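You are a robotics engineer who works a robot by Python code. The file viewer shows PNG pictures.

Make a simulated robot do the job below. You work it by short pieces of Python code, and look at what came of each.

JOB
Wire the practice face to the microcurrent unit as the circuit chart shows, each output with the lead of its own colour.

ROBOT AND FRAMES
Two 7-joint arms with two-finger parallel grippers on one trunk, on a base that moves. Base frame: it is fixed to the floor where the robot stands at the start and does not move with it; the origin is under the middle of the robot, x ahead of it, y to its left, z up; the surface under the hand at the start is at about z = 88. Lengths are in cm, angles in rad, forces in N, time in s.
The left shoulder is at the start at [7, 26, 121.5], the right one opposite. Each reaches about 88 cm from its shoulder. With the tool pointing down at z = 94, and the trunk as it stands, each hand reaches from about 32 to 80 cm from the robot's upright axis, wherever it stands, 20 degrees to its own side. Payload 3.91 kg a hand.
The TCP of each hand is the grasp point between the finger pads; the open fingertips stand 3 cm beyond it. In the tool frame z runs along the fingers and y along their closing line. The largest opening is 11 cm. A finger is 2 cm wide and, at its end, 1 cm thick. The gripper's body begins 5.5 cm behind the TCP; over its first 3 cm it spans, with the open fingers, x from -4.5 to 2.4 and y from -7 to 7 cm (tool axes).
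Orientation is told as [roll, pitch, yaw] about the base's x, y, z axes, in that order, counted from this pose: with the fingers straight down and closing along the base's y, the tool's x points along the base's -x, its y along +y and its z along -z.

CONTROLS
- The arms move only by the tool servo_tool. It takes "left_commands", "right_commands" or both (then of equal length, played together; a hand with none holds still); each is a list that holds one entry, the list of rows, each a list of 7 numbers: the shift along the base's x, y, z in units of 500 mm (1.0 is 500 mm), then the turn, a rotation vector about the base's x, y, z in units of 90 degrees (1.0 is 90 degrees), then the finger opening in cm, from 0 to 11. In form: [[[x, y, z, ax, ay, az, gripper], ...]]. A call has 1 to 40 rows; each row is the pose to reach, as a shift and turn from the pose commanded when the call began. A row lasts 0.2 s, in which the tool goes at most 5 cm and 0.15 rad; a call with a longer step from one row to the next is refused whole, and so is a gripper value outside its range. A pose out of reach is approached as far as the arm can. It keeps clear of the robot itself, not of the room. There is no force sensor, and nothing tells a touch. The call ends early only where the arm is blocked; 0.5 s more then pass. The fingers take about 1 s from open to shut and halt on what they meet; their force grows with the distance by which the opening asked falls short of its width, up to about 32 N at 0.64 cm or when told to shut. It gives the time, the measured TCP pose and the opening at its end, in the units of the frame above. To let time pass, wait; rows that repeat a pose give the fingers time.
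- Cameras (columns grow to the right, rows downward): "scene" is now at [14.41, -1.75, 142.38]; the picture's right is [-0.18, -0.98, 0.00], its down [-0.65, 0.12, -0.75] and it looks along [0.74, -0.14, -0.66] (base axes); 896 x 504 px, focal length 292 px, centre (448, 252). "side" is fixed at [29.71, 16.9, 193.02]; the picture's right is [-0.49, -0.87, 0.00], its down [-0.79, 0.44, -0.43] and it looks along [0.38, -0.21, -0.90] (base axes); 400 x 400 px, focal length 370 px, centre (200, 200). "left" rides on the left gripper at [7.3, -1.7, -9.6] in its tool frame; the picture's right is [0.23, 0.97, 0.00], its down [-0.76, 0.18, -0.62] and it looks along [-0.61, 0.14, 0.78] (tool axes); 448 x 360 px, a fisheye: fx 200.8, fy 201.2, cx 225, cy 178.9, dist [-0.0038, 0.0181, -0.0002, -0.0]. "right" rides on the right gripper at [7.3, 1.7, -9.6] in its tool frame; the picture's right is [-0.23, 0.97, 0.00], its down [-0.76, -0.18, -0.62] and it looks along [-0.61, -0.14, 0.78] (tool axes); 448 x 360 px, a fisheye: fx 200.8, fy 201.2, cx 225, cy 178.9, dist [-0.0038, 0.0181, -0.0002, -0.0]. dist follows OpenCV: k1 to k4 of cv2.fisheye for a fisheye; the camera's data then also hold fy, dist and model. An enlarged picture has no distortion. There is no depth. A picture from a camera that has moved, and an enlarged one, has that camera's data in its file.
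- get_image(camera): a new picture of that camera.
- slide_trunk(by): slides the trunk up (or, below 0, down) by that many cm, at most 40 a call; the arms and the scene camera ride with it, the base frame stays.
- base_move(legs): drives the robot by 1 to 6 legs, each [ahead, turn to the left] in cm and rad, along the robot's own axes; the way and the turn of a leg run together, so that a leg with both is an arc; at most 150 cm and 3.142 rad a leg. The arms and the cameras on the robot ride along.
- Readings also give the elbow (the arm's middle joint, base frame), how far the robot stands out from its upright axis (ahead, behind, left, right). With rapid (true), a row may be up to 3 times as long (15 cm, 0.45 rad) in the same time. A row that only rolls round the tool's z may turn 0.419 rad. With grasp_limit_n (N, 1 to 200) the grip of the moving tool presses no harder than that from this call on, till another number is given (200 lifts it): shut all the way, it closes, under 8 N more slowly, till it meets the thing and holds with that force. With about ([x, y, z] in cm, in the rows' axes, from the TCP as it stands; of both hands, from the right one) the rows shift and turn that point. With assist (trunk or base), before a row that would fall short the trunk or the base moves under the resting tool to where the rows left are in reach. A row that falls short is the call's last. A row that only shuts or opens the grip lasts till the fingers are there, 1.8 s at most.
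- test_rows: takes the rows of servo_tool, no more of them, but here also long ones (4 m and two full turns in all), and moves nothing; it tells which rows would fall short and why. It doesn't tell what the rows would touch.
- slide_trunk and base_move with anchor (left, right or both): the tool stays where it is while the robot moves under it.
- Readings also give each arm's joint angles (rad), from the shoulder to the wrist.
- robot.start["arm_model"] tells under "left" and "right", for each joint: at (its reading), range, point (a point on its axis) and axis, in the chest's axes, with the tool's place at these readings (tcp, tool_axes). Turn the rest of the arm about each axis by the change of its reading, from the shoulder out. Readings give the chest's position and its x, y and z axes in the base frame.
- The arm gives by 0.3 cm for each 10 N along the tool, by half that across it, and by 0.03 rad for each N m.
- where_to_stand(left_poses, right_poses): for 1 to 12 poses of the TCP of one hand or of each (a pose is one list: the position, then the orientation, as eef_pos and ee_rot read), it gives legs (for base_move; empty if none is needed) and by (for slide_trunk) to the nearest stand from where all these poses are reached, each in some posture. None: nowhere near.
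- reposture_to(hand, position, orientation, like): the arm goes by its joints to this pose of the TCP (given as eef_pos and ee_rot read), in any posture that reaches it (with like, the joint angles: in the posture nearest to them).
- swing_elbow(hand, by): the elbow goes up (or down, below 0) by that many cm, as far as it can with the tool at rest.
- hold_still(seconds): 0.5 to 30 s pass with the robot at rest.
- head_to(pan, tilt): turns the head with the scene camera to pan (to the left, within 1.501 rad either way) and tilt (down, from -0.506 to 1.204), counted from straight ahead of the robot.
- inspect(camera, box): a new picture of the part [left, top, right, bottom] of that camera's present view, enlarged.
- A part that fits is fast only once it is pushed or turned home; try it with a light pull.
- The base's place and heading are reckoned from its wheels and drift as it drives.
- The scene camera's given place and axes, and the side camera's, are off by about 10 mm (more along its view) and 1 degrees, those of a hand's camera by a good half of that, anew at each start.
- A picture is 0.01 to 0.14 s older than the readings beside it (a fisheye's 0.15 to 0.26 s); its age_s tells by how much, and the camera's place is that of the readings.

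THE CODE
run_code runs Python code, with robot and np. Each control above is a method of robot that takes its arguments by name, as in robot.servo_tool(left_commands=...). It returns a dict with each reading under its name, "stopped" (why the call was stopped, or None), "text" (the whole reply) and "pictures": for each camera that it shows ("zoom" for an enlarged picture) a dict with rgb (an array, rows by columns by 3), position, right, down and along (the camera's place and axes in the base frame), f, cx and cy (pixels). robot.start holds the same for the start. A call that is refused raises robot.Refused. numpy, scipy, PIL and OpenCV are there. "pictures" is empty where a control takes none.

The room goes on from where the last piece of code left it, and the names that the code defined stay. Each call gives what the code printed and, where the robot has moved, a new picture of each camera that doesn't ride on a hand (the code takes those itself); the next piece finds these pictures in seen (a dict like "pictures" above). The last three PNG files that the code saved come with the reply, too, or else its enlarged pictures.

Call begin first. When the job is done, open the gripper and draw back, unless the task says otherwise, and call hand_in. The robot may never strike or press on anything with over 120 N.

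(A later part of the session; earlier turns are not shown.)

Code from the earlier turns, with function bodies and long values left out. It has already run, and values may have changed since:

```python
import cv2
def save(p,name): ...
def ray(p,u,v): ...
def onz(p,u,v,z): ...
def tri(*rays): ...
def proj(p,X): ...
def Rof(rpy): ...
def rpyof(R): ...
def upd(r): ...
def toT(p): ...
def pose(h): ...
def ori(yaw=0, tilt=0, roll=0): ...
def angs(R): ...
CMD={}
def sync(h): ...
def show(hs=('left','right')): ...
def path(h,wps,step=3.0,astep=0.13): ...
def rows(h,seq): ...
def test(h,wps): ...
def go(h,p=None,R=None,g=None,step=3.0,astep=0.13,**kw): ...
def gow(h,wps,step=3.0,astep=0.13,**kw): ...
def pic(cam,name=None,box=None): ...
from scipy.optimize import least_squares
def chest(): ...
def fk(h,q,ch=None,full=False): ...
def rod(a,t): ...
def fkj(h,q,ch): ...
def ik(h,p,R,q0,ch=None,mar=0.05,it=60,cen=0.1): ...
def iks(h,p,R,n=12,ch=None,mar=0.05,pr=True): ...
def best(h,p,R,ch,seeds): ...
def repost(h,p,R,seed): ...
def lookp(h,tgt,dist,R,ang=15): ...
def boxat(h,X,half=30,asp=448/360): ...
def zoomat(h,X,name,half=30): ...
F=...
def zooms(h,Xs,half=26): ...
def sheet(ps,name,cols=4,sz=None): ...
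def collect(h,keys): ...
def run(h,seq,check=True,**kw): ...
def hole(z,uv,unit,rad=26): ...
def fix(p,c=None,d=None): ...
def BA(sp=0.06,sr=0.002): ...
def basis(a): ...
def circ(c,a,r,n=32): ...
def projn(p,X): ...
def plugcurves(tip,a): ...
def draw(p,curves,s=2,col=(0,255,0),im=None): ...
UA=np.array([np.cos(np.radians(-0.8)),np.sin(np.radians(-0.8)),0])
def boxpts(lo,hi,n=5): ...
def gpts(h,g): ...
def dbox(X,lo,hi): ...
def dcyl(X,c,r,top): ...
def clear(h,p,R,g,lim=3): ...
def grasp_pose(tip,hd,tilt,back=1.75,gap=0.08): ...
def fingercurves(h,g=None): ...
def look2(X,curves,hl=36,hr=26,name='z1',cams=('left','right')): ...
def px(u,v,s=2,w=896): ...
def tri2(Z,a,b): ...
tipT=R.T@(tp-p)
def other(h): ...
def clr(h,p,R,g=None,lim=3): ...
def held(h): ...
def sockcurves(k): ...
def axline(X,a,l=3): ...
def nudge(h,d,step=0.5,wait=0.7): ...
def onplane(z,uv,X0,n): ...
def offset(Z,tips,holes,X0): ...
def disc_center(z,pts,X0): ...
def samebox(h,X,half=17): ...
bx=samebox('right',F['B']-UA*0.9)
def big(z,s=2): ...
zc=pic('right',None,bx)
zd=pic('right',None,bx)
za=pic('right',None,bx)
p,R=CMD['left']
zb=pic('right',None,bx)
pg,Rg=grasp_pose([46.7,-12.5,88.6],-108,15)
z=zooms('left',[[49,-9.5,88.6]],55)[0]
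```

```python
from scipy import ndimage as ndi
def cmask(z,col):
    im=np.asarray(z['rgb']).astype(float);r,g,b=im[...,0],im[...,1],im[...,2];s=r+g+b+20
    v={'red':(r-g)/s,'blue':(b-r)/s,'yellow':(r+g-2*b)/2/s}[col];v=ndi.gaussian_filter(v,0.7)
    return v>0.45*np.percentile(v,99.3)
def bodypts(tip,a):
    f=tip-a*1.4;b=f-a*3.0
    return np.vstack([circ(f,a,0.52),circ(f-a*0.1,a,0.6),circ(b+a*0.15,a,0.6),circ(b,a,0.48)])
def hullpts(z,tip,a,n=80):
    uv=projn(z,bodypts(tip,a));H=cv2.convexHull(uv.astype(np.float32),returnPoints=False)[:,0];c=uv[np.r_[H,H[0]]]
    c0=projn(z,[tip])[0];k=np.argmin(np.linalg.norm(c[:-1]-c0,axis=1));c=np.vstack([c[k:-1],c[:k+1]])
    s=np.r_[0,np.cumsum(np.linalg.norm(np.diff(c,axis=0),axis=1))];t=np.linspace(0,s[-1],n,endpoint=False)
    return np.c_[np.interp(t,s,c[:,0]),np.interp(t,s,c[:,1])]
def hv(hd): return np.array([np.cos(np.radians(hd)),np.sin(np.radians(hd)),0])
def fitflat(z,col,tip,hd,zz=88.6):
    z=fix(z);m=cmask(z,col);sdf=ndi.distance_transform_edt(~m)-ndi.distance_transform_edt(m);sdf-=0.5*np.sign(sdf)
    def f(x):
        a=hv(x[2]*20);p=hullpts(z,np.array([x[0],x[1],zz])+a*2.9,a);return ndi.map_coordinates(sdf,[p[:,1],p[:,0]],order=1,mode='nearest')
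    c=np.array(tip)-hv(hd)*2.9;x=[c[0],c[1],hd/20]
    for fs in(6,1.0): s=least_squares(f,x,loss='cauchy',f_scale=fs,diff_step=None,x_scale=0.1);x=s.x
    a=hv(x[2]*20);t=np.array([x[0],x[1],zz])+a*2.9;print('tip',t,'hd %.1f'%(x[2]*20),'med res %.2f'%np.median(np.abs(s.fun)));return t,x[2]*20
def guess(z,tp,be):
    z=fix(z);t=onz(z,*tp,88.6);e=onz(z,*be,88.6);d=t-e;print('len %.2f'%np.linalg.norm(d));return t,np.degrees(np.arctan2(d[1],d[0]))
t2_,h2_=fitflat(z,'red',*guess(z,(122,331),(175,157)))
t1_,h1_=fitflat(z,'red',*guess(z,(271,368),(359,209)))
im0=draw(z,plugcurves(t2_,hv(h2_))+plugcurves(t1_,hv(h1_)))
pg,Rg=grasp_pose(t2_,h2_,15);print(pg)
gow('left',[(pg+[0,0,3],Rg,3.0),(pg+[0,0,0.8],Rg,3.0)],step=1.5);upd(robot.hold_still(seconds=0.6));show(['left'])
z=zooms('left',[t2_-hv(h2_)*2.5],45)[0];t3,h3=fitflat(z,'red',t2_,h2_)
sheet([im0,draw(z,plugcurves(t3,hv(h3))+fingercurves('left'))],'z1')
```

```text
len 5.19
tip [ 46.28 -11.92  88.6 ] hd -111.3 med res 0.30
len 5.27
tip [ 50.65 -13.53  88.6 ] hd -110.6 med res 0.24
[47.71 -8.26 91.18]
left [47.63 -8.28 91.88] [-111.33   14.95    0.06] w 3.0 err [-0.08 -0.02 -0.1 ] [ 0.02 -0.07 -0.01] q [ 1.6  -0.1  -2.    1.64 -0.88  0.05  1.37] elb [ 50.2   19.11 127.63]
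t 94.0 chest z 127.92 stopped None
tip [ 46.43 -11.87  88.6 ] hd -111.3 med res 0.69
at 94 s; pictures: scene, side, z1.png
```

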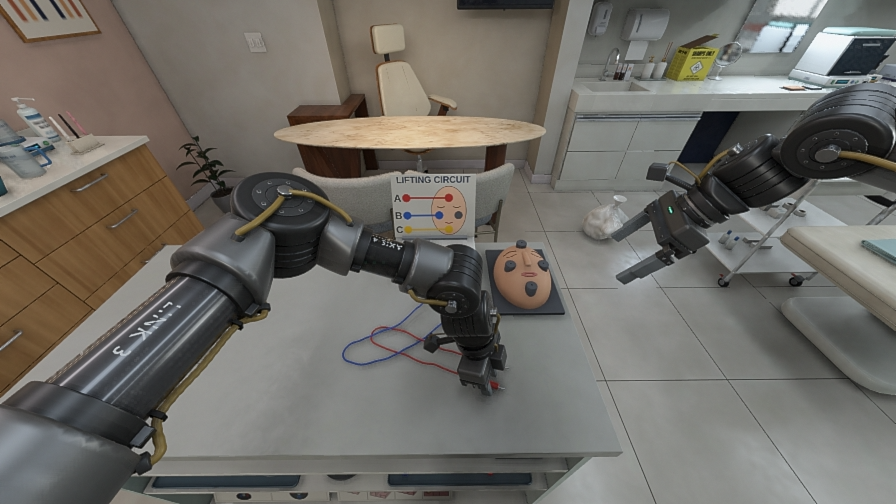

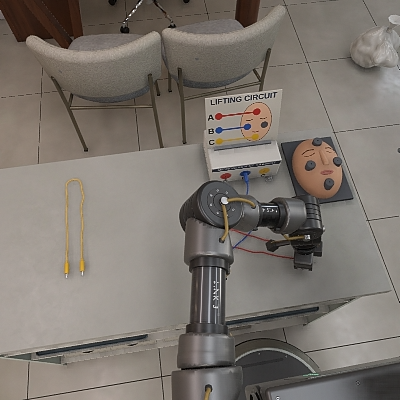

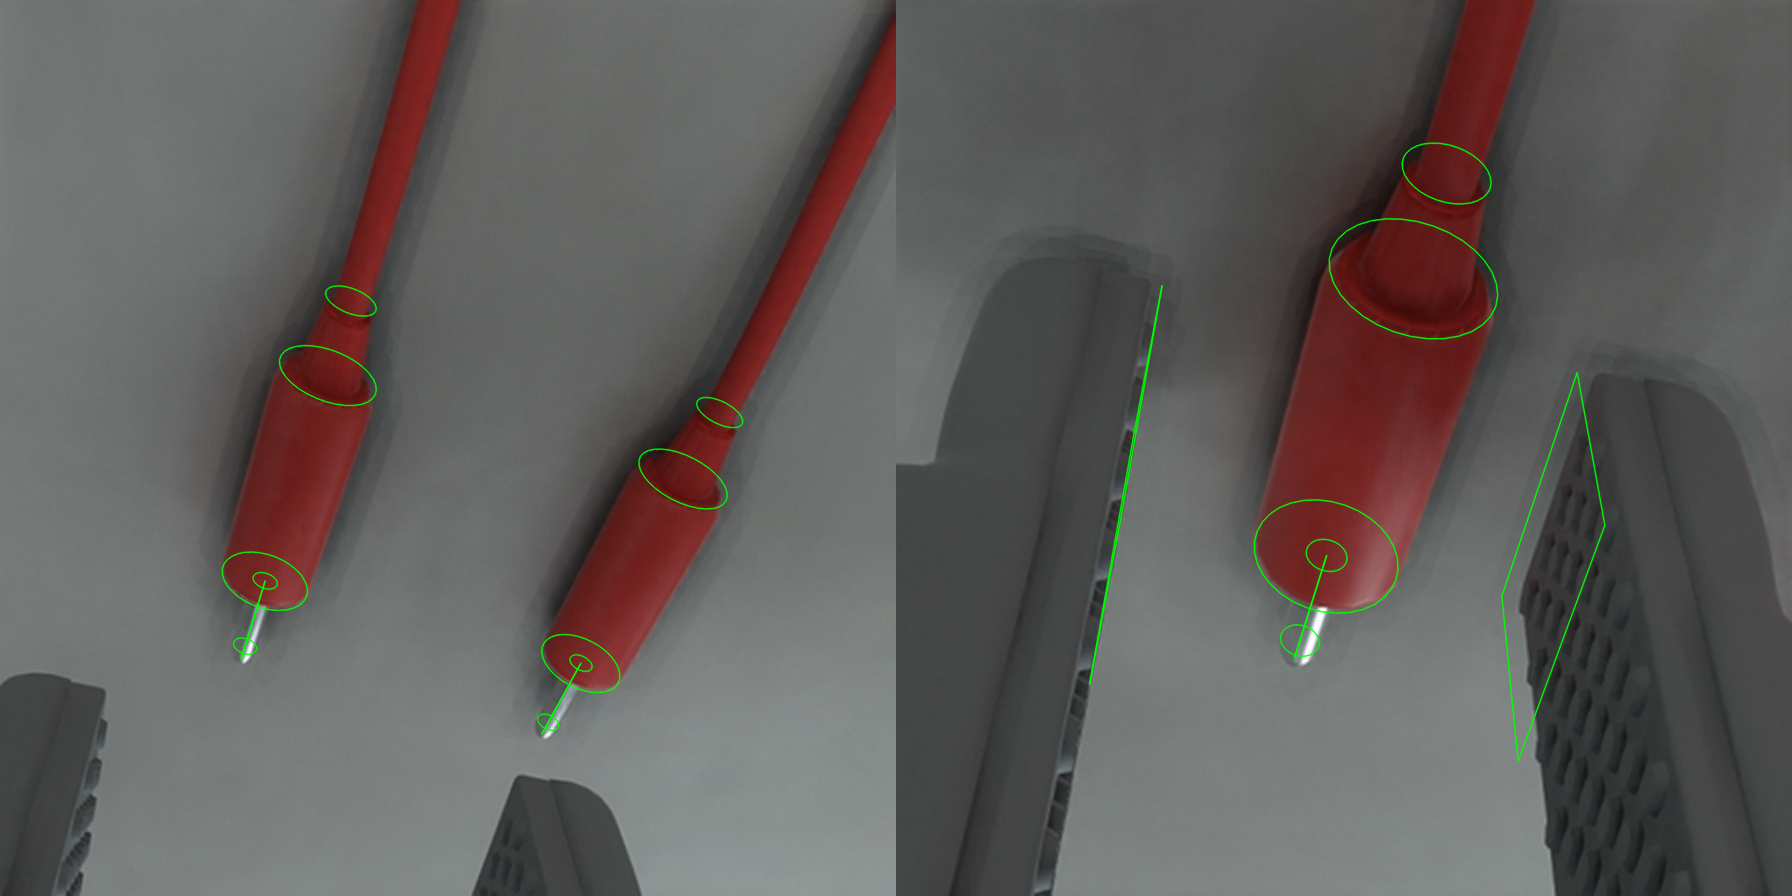

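```python
go('left',pg+[0.05,0,0.0],Rg,step=0.4);upd(robot.hold_still(seconds=0.5));show(['left'])
go('left',g=1.8);go('left',g=0);show(['left'])
go('left',pg+[0,0,5],step=1.0);upd(robot.hold_still(seconds=0.6));show(['left'])
z=pic('left','z1',[170,100,270,200])
wp=[([43,-3,96],ori(-115,15)),([41,12,96],ori(-115,15)),([43,30,96],ori(-100,15))]
test('left',wp+[([50,42,96],ori(-70,15)),([62,32,97],ori(-30,15)),([68,10,97],ori(0,15))])
gow('left',wp,step=2);show(['left'])
```

```text
left [47.67 -8.28 91.21] [-111.33   14.95    0.06] w 3.0 err [-0.09 -0.02  0.03] [ 0.02 -0.07 -0.01] q [ 1.58 -0.1  -2.02  1.63 -0.87  0.04  1.36] elb [ 50.18  19.29 127.21]
t 95.4 chest z 127.92 stopped None
left [47.69 -8.31 91.2 ] [-111.33   14.95    0.06] w 1.1 err [-0.07 -0.05  0.02] [ 0.02 -0.07 -0.01] q [ 1.58 -0.11 -2.02  1.63 -0.87  0.05  1.36] elb [ 50.27  19.35 127.12]
t 96.6 chest z 127.92 stopped None
left [47.77 -8.15 96.19] [-111.33   14.95    0.06] w 1.1 err [0.06 0.11 0.01] [ 0.02 -0.07 -0.01] q [ 1.67 -0.08 -1.94  1.69 -0.93  0.1   1.41] elb [ 50.3   20.18 130.56]
t 98.8 chest z 127.92 stopped None
every row is in reach
left [43.14 29.96 95.95] [-99.87  15.07  -0.11] w 1.1 err [ 0.14 -0.04 -0.05] [-0.05  0.12  0.1 ] q [ 1.75  1.   -2.13  2.26 -0.97 -0.04  1.  ] elb [ 35.19  56.61 130.94]
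t 103.8 chest z 128.36 stopped None
at 104 s; pictures: scene, side, z1.png
```

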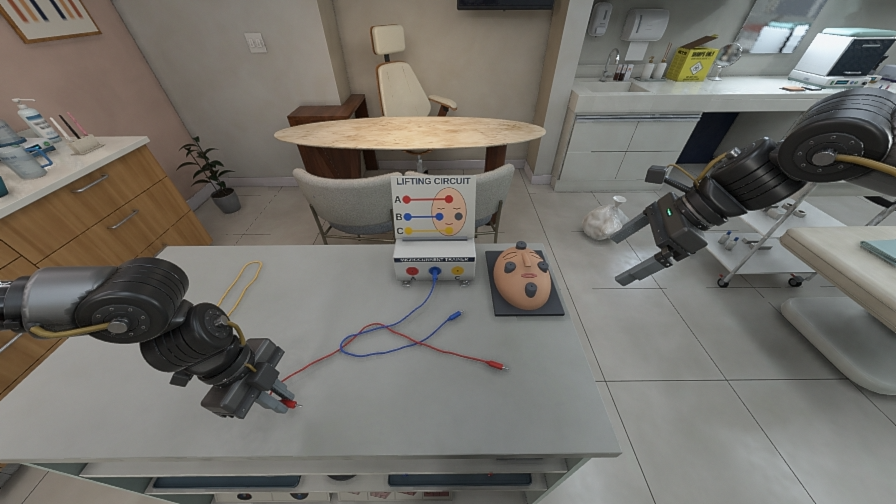

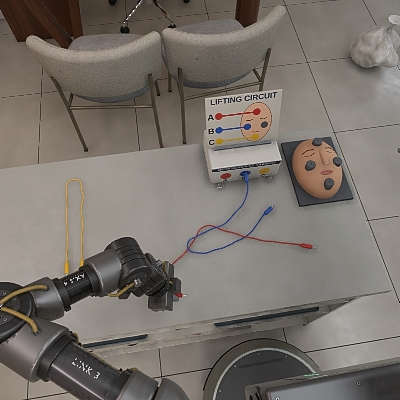

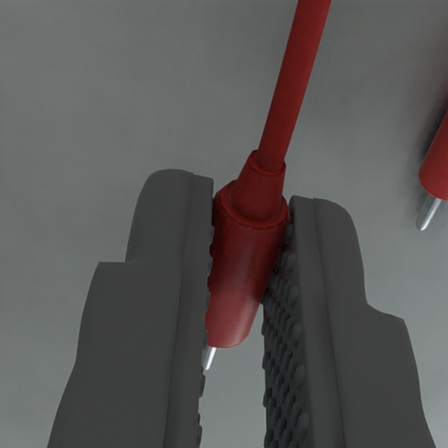

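```python
R=ori(-0.8,15);pA=F['A']-UA*1.3-R@tipT;print(pA)
gow('left',[([52,37,96],ori(-70,15)),([63,31,96],ori(-35,15)),(pA+[-3,5,1],R),(pA+[-1.5,0,0],R)],step=2);go('left',pA,R,step=0.7);show(['left'])
Rr=ori(-114,-58);pr=lookp('right',F['A']-UA*1.5,29,Rr,12);print(pr,clr('right',pr,Rr,lim=5))
s=pic('scene','z1',[300,240,540,400])
```

```text
[71.9   8.79 94.85]
left [71.96  8.86 94.94] [-1.03 15.01  0.11] w 1.1 err [0.07 0.07 0.09] [ 0.11 -0.01 -0.2 ] q [ 1.56  0.08 -1.9   1.1  -1.13 -0.09  2.6 ] elb [ 51.02  25.97 127.3 ]
t 110.5 chest z 128.55 stopped None
[ 67.26  -5.76 101.09] {'body-face': 4.79, 'body-cheekL': 4.89, 'fing-unit': 3.07}
at 111 s; pictures: scene, side, z1.png
```

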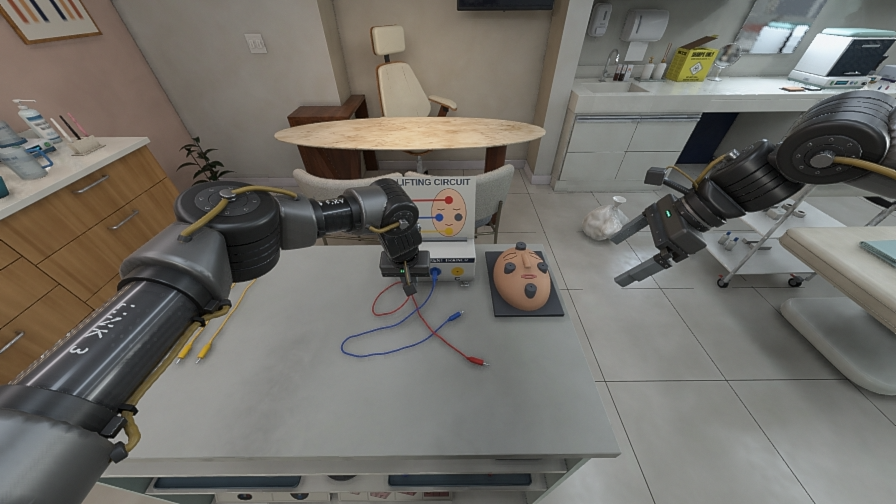

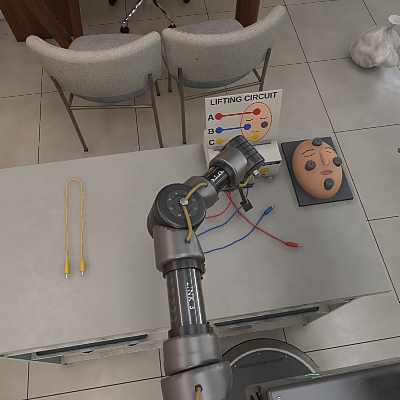

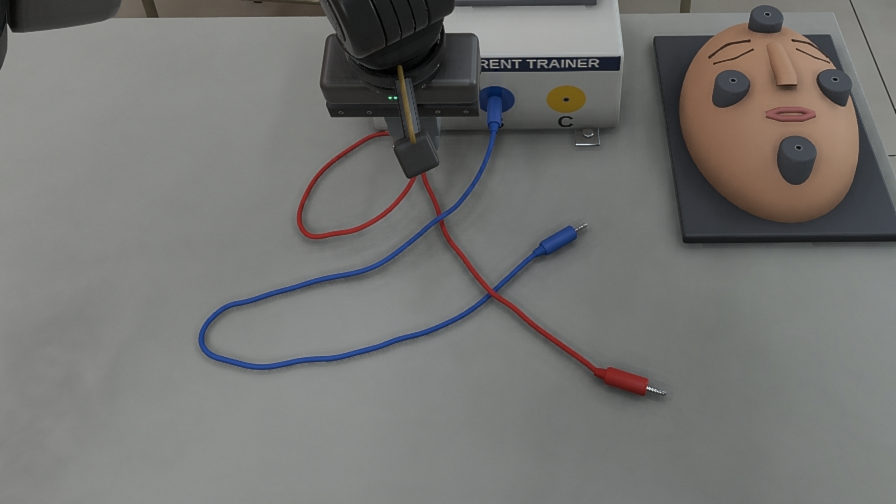

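```python
gow('right',[([62,-16,108],Rr),(pr,Rr)],step=2.5);upd(robot.hold_still(seconds=0.8));show()
Z=look2(F['A']-UA*1.3,[],26,18)
```

```text
left [71.88  8.97 94.97] [-0.97 15.18  0.06] w 1.1 err [-0.02  0.18  0.12] [ 0.05 -0.18 -0.16] q [ 1.56  0.08 -1.9   1.1  -1.13 -0.09  2.6 ] elb [ 51.02  25.97 127.3 ]
right [ 67.31  -5.92 101.02] [-113.85  -58.16   -0.06] w 11.0 err [ 0.05 -0.16 -0.07] [ 0.15 -0.04  0.2 ] q [ 1.39  0.61 -1.76  1.66 -0.28  0.   -1.78] elb [ 45.1  -45.31 122.21]
t 114.6 chest z 128.55 stopped None
at 115 s; pictures: scene, side, z1.png
```

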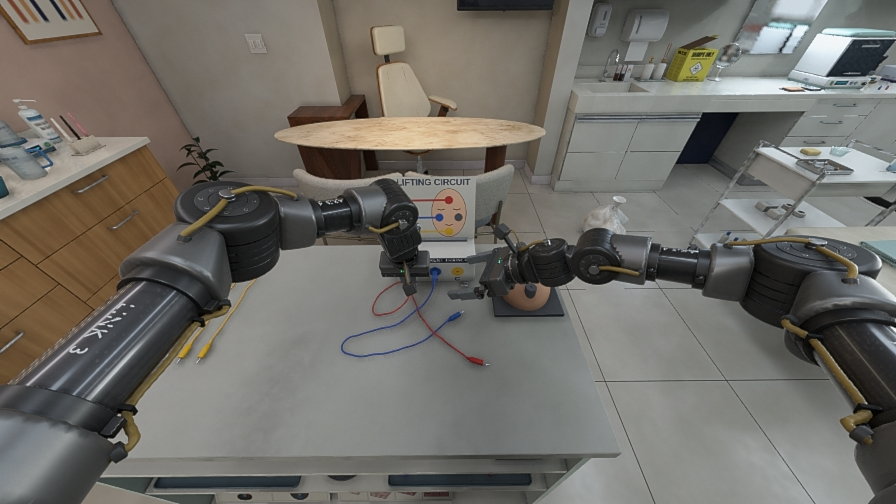

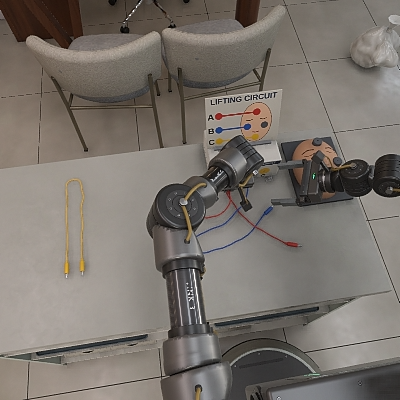

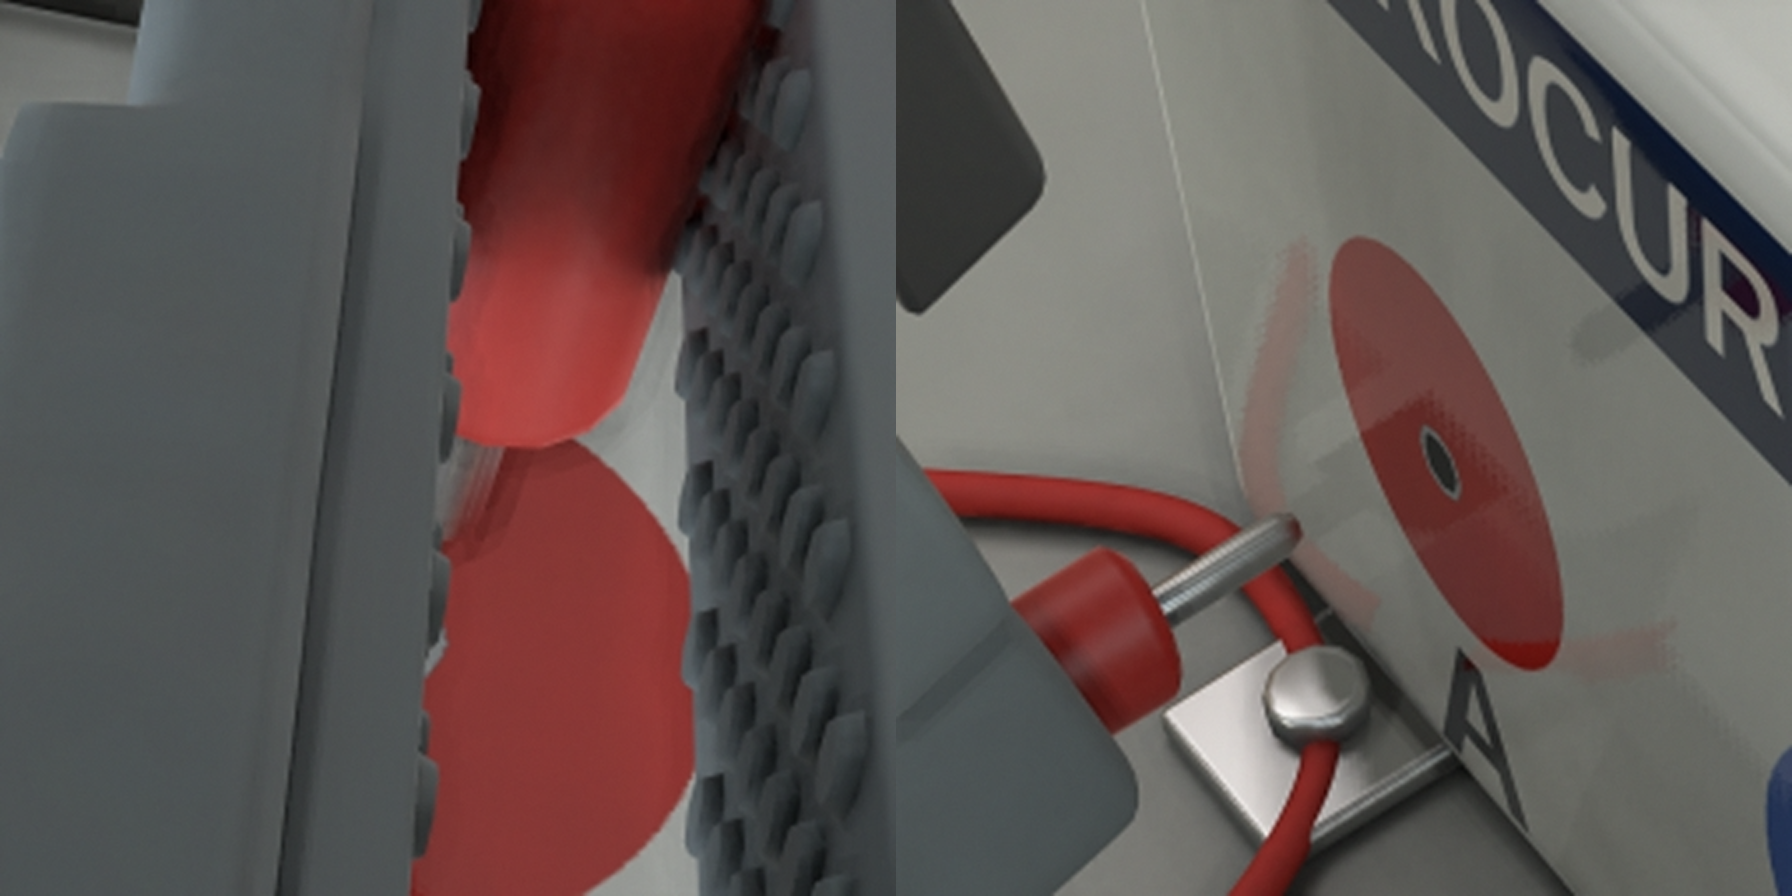

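```python
EL=np.array([0.0,0.045,1.69,1.69])
hl=disc_center(Z[0],[(578,440),(625,476),(660,520),(688,575),(690,785),(640,855),(590,892)],F['A']);print(hl)
d,Zs=offset(Z,[(439,536),(1297,524)],[hl,(1441,462)],F['A'])
lat=d-UA*(d@UA);print(lat)
nudge('left',lat+UA*(d@UA-0.35),step=0.3)
Z=look2(F['A']-UA*0.7,[],26,18)
```

```text
rim res [ 0.    0.02  0.   -0.02 -0.    0.01  0.  ]
[389.91 629.84]
hole-tip [ 1.27 -0.06 -0.24] res [0.04 0.04]
[-0.   -0.04 -0.24]
left [72.85  8.82 94.78] [-0.97 15.18  0.06] w 1.1 err [0.04 0.07 0.17] [ 0.05 -0.18 -0.16] q [ 1.55  0.06 -1.91  1.03 -1.12 -0.07  2.56] elb [ 50.53  25.1  126.78]
t 116.5 chest z 128.55 stopped None
at 117 s; pictures: scene, side, z1.png
```

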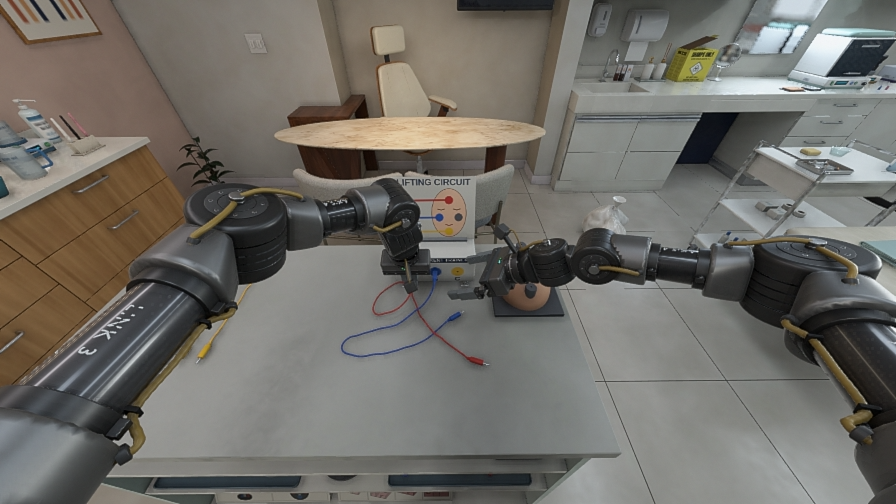

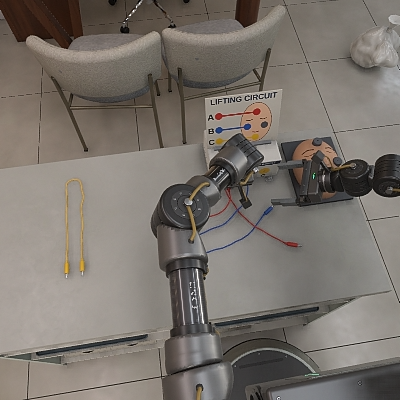

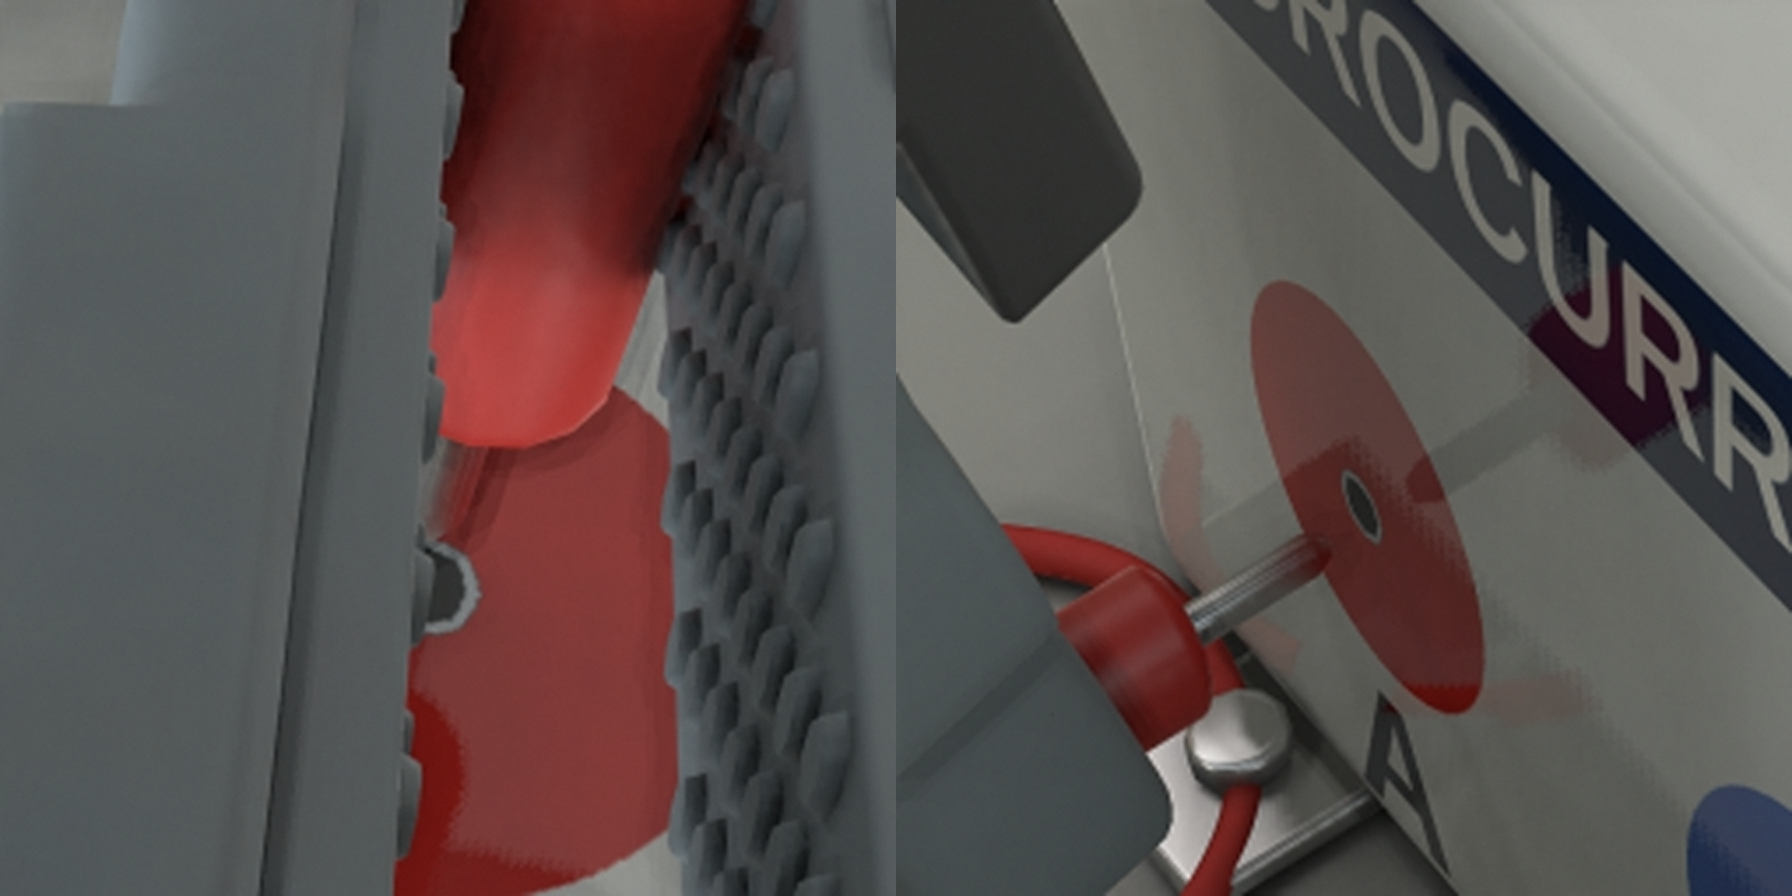

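```python
d,Zs=offset(Z,[(423,537),(1330,549)],[(424,586),(1362,507)],F['A'])
lat=d-UA*(d@UA);print(lat)
nudge('left',lat+UA*0.1,wait=0.5)
nudge('left',UA*0.9,step=0.15)
Z=look2(F['A']-UA*0.7,[],26,18)
```

```text
hole-tip [0.36 0.08 0.06] res [0.04 0.04]
[0.   0.09 0.06]
left [73.1   8.85 94.69] [-0.97 15.18  0.06] w 1.1 err [0.18 0.02 0.02] [ 0.05 -0.18 -0.16] q [ 1.55  0.06 -1.91  1.02 -1.12 -0.06  2.55] elb [ 50.57  25.37 126.91]
t 117.6 chest z 128.55 stopped None
left [73.9   8.76 94.69] [-1.09 15.07  0.06] w 1.1 err [ 0.08 -0.06  0.02] [ 0.05 -0.07 -0.27] q [ 1.55  0.04 -1.92  0.96 -1.11 -0.03  2.51] elb [ 50.8   24.61 126.93]
t 119.8 chest z 128.55 stopped None
at 120 s; pictures: scene, side, z1.png
```

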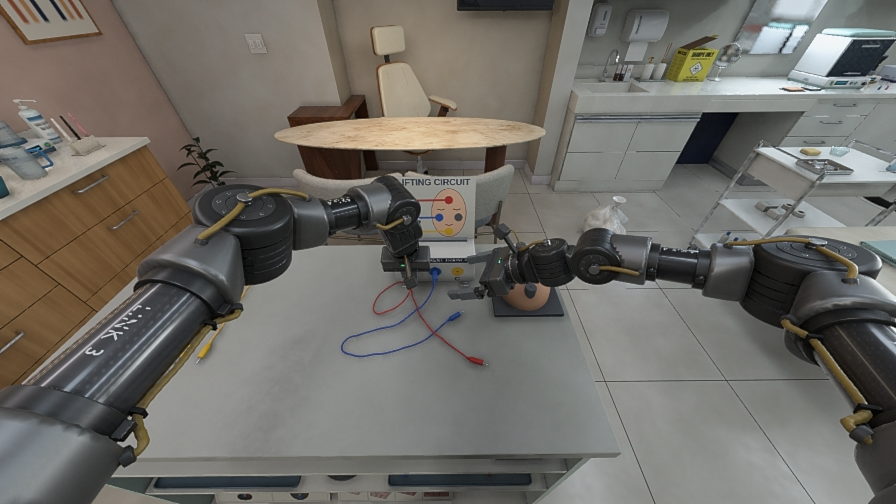

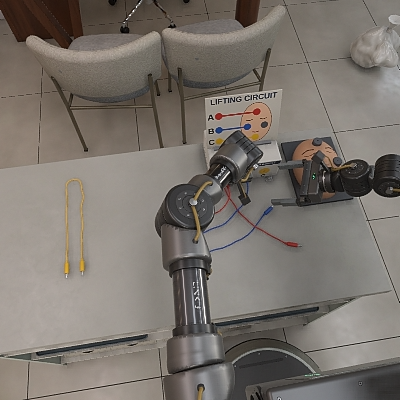

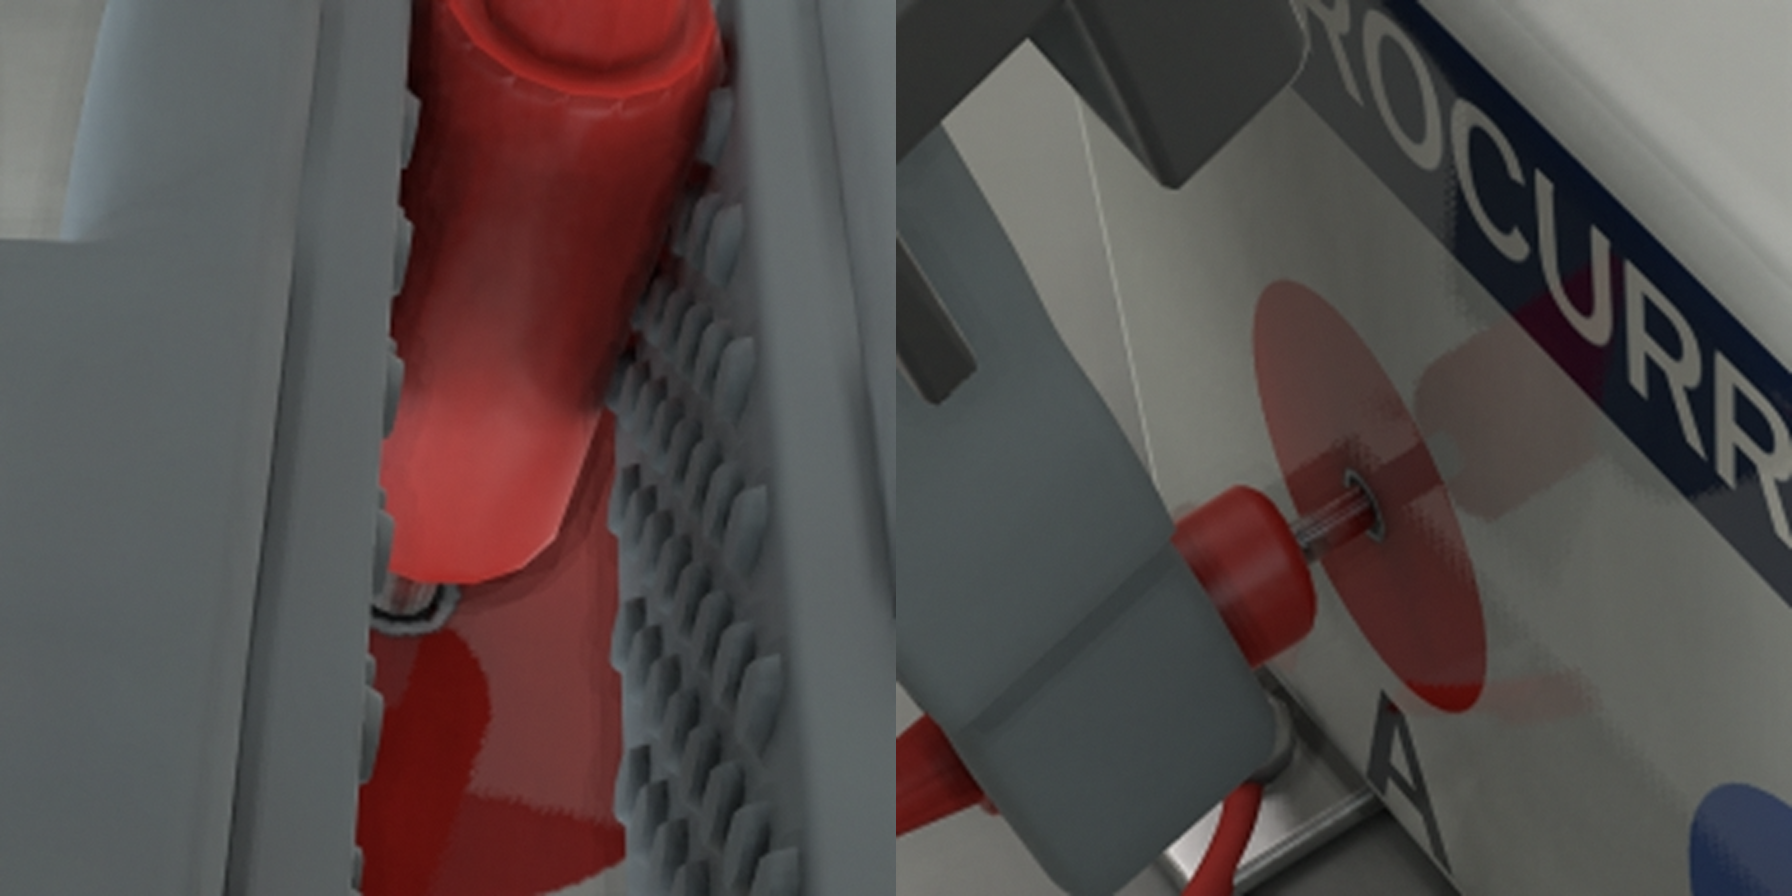

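```python
bx=samebox('right',F['A']-UA*0.9)
nudge('left',UA*0.9,step=0.15)
nudge('left',UA*0.17,step=0.1)
nudge('left',UA*0.15,step=0.1)
za=pic('right',None,bx)
nudge('left',-UA*0.52,step=0.1)
zb=pic('right',None,bx)
sheet([big(za),big(zb)],'z1')
```

```text
left [74.17  8.86 94.71] [-1.15 14.67  0.11] w 1.1 err [-0.55  0.05  0.04] [ 0.12  0.33 -0.32] q [ 1.55  0.02 -1.93  0.9  -1.12  0.    2.48] elb [ 50.46  23.79 126.47]
t 122.0 chest z 128.58 stopped None
left [74.52  8.68 94.8 ] [-1.15 14.78  0.11] w 1.1 err [-0.37 -0.12  0.13] [ 0.11  0.22 -0.32] q [ 1.55  0.01 -1.93  0.88 -1.11  0.01  2.47] elb [ 50.45  23.67 126.54]
t 123.5 chest z 128.58 stopped None
left [74.65  8.8  94.71] [-1.03 14.67  0.11] w 1.1 err [-0.39  0.    0.04] [ 0.12  0.33 -0.2 ] q [ 1.55  0.   -1.93  0.86 -1.11  0.02  2.47] elb [ 50.76  23.23 126.58]
t 124.9 chest z 128.58 stopped None
left [74.62  8.81 94.67] [-1.03 15.24 -0.11] w 1.1 err [ 0.1  0.  -0. ] [-0.11 -0.24 -0.26] q [ 1.55  0.02 -1.92  0.91 -1.11 -0.02  2.48] elb [ 50.7   23.97 126.76]
t 127.1 chest z 128.65 stopped None
at 127 s; pictures: scene, side, z1.png
```

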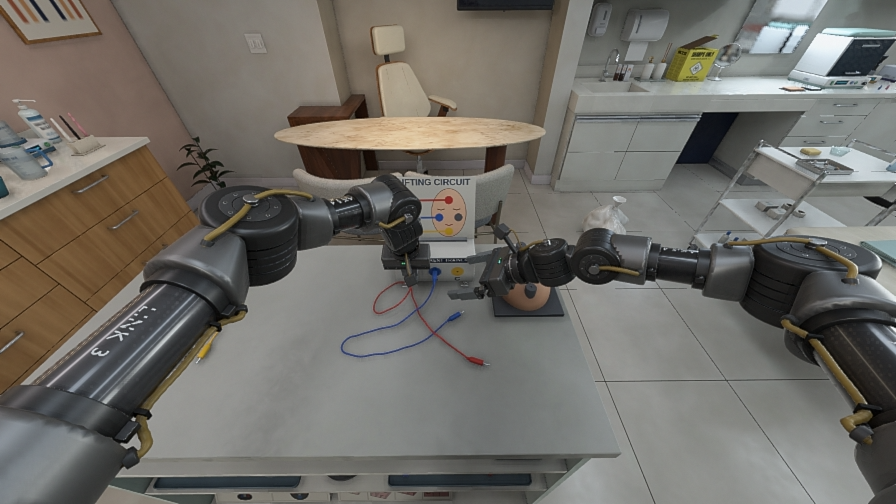

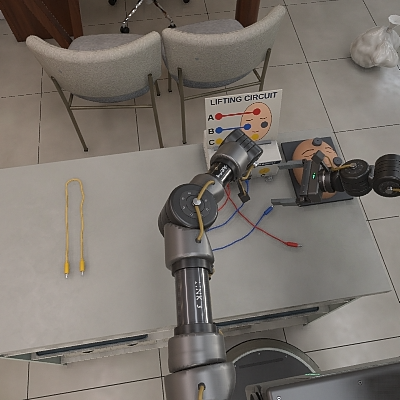

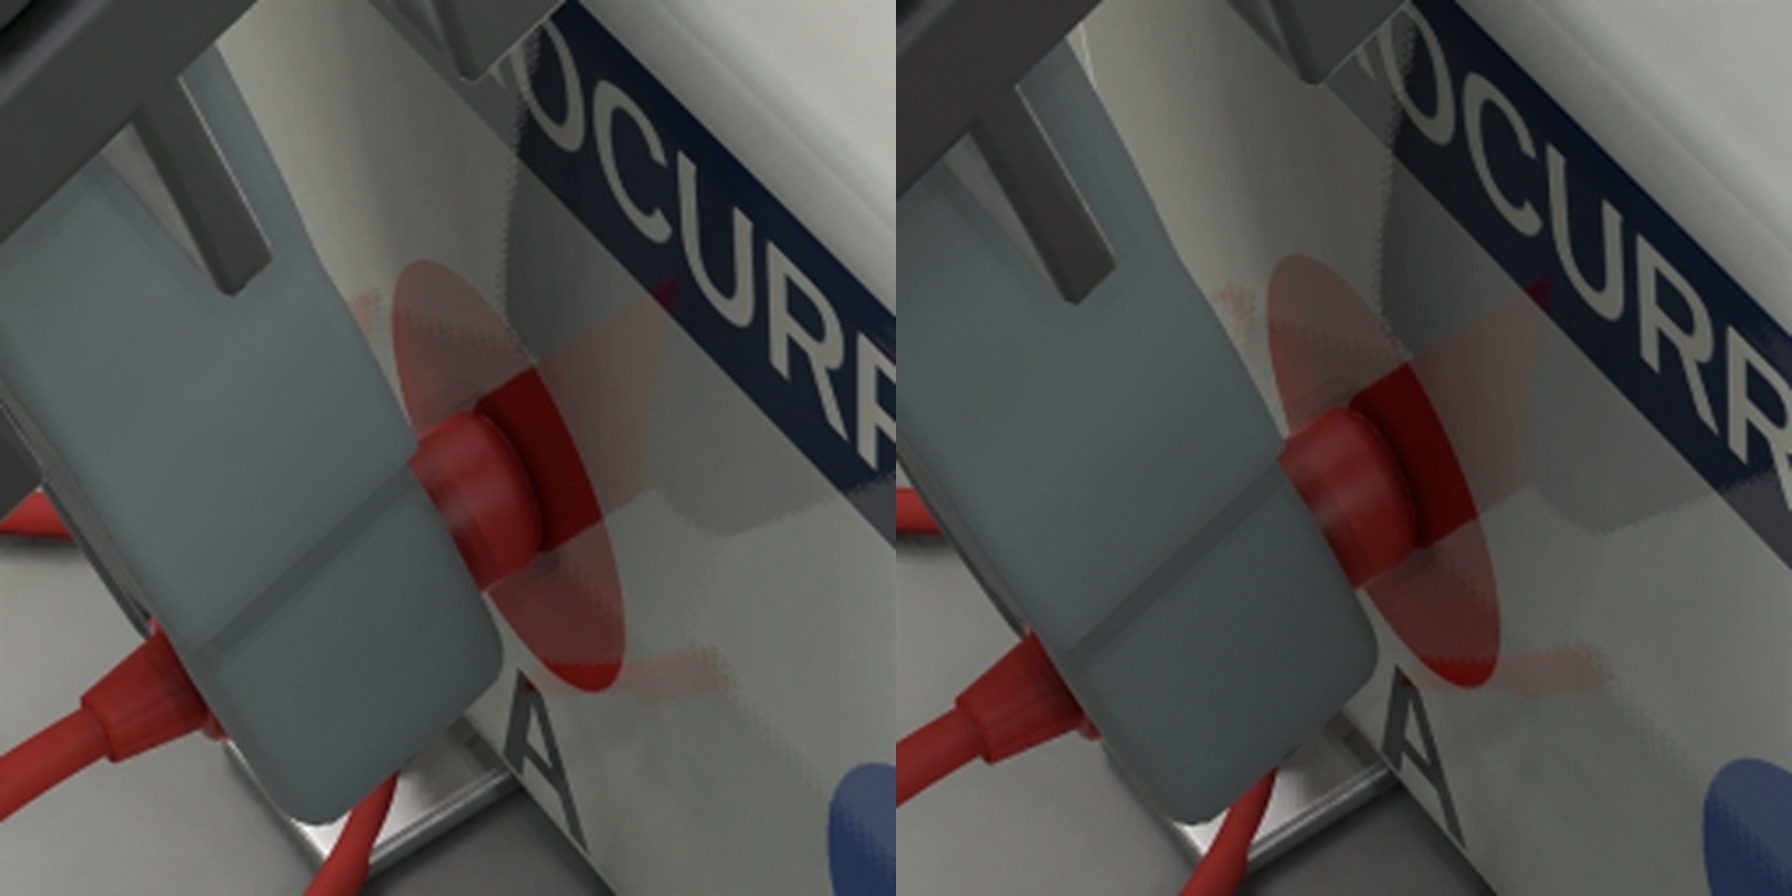

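```python
nudge('left',UA*0.66,step=0.12)
za=pic('right',None,bx)
nudge('left',-UA*0.5,step=0.12,wait=0.5)
go('left',g=2.6)
p,R=CMD['left'];go('left',p+[-0.5,0,2.0],step=0.7);go('left',p+[-3,0,7],step=1.5);upd(robot.hold_still(seconds=0.8))
zb=pic('right',None,bx)
sheet([big(za),big(zb)],'z1');show()
```

```text
left [74.65  8.81 94.71] [-1.09 14.55  0.06] w 1.1 err [-0.53  0.01  0.04] [ 0.06  0.45 -0.27] q [ 1.54  0.   -1.93  0.86 -1.11  0.01  2.46] elb [ 50.71  23.33 126.49]
t 129.1 chest z 128.54 stopped None
left [74.62  8.81 94.67] [-0.97 15.36 -0.  ] w 1.1 err [-0.06  0.01 -0.  ] [-0.01 -0.36 -0.17] q [ 1.54  0.02 -1.92  0.9  -1.11 -0.02  2.48] elb [ 50.79  23.84 126.97]
t 130.9 chest z 128.58 stopped None
left [ 71.75   8.84 101.83] [-1.15 14.78  0.06] w 2.56 err [0.07 0.03 0.16] [ 0.06  0.22 -0.33] q [ 1.68  0.1  -1.87  1.17 -1.22 -0.01  2.64] elb [ 50.69  27.   132.01]
right [ 67.22  -5.93 100.99] [-113.96  -58.21   -0.06] w 11.0 err [-0.04 -0.17 -0.1 ] [ 0.21 -0.06  0.09] q [ 1.39  0.61 -1.76  1.66 -0.28  0.   -1.78] elb [ 45.02 -45.05 122.36]
t 135.3 chest z 128.71 stopped None
at 135 s; pictures: scene, side, z1.png
```

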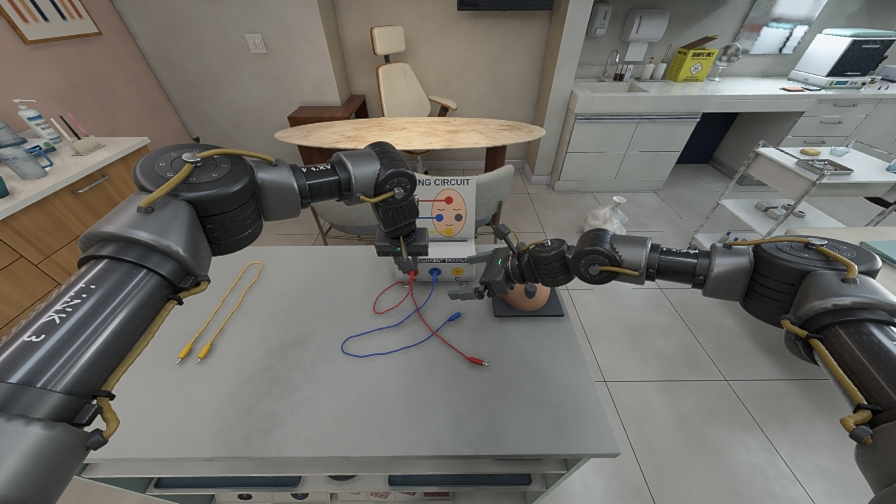

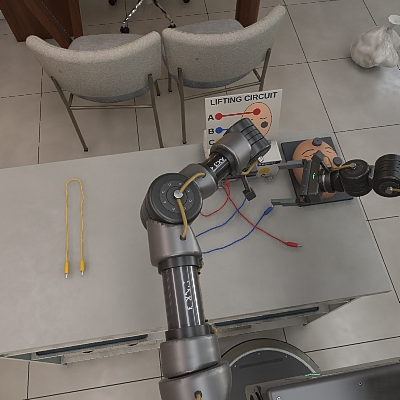

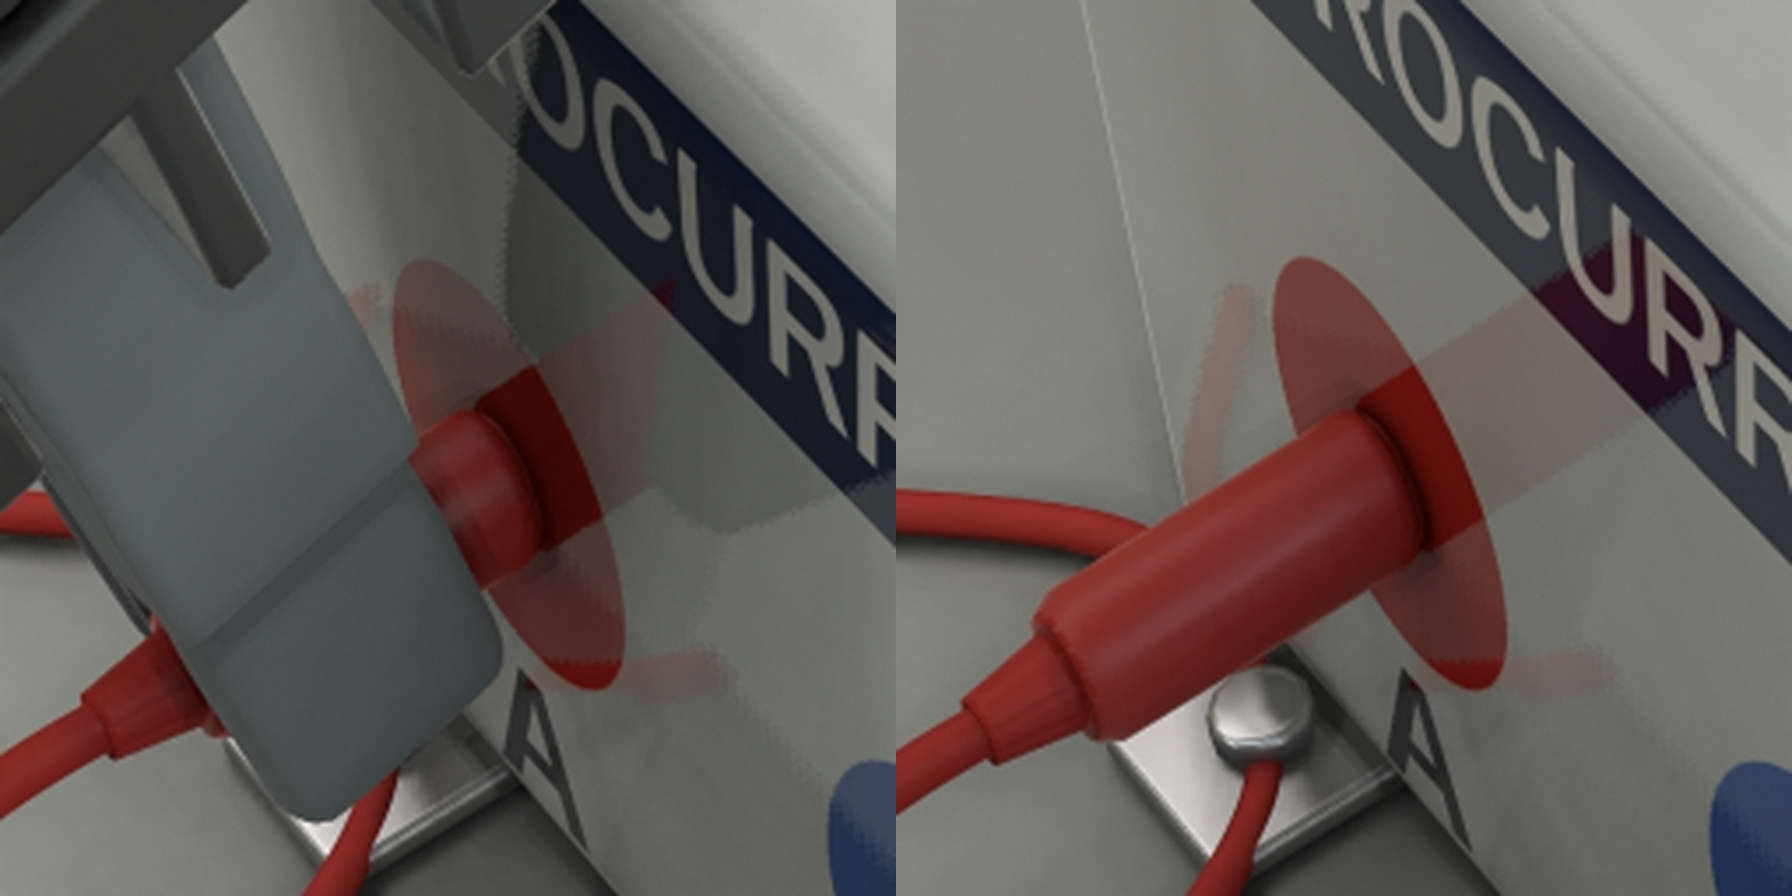

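```python
gow('right',[(CMD['right'][0]+[-4,-7,9],None),([60,-34,114],ori(-110,-30))]);show(['right'])
go('left',[60,22,108],ori(-40,10))
s=pic('scene','z1',[140,245,300,375])
s0=pic('scene')
for k,a in {'yR':(203,351),'yRtip':(196,364),'yL':(185,350),'yLtip':(177,364),'U':(255,263)}.items(): print(k,onz(s0,*a,88.6))
for tilt in(5,10,15,20):
  for pos in([52,57],[52,61.5]):
    pg,Rg=grasp_pose([*pos,88.6],180,tilt);print(tilt,pos);iks('left',pg,Rg,n=10,mar=0.02)
```

```text
right [ 59.97 -33.92 113.89] [-110.12  -29.97    0.17] w 11.0 err [-0.03  0.08 -0.11] [-0.08 -0.13 -0.21] q [ 1.97  1.04 -1.86  1.78 -1.08  0.43 -1.93] elb [ 33.07 -57.09 136.33]
t 138.8 chest z 128.57 stopped None
yR [55.29 55.78 88.6 ]
yRtip [52.18 55.35 88.6 ]
yL [55.54 60.04 88.6 ]
yLtip [52.17 59.52 88.6 ]
U [84.32 58.42 88.6 ]
5 [52, 57]
   [1.57 0.21 2.03 1.23 1.14 0.23 0.1 ] elb [ 49.29  36.71 126.98] margin 0.32
   [ 1.5   1.   -1.9   1.18 -1.28  0.13 -1.38] elb [ 35.59  56.43 125.85] margin 0.18
5 [52, 61.5]
   [1.55 0.34 2.05 1.04 1.16 0.3  0.14] elb [ 47.48  41.57 126.33] margin 0.31
   [ 1.48  0.99 -1.9   0.97 -1.29  0.18 -1.56] elb [ 35.95  56.11 125.31] margin 0.17
10 [52, 57]
   [1.56 0.24 2.07 1.12 1.15 0.37 0.18] elb [ 48.96  37.75 126.76] margin 0.32
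   [ 1.53  0.9  -2.02  1.04 -1.32  0.24 -1.42] elb [ 38.34  54.19 126.17] margin 0.15
10 [52, 61.5]
   [1.54 0.39 2.11 0.9  1.16 0.47 0.22] elb [ 46.82  42.92 125.96] margin 0.30
   [ 1.5   0.87 -2.04  0.8  -1.33  0.32 -1.62] elb [ 39.16  53.32 125.2 ] margin 0.14
15 [52, 57]
   [1.56 0.28 2.12 0.99 1.16 0.53 0.26] elb [ 48.42  39.26 126.38] margin 0.31
   [ 1.54  0.79 -2.14  0.88 -1.35  0.38 -1.49] elb [ 41.18  51.28 125.86] margin 0.11
15 [52, 61.5]
   [1.53 0.45 2.23 0.75 1.15 0.68 0.29] elb [ 45.73  44.88 125.38] margin 0.32
   [ 1.49  0.71 -2.3   0.59 -1.33  0.58 -1.68] elb [ 42.66  49.25 124.13] margin 0.13
   [ 1.21  0.48  0.29  0.05  1.45 -1.33  1.2 ] elb [ 44.99  44.3  119.63] margin 0.02
   [ 0.97  0.63  0.63  0.35 -1.45 -1.99 -2.49] elb [ 38.61  49.99 114.03] margin 0.02
20 [52, 57]
   [1.55 0.35 2.24 0.84 1.16 0.74 0.33] elb [ 47.53  41.37 125.78] margin 0.31
   [ 1.51  0.65 -2.35  0.67 -1.38  0.61 -1.58] elb [ 44.2   47.2  124.55] margin 0.09
20 [52, 61.5]
   [1.53 0.51 2.46 0.66 1.01 0.97 0.23] elb [ 44.69  46.52 124.94] margin 0.10
   [ 1.09  0.68  0.25  0.16 -1.26 -1.75 -2.59] elb [ 39.84  50.63 117.83] margin 0.12
   [ 1.13  0.47 -0.08  0.12  1.26 -1.7   1.42] elb [ 44.7   43.2  116.82] margin 0.09
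at 141 s; pictures: scene, side, z1.png
```

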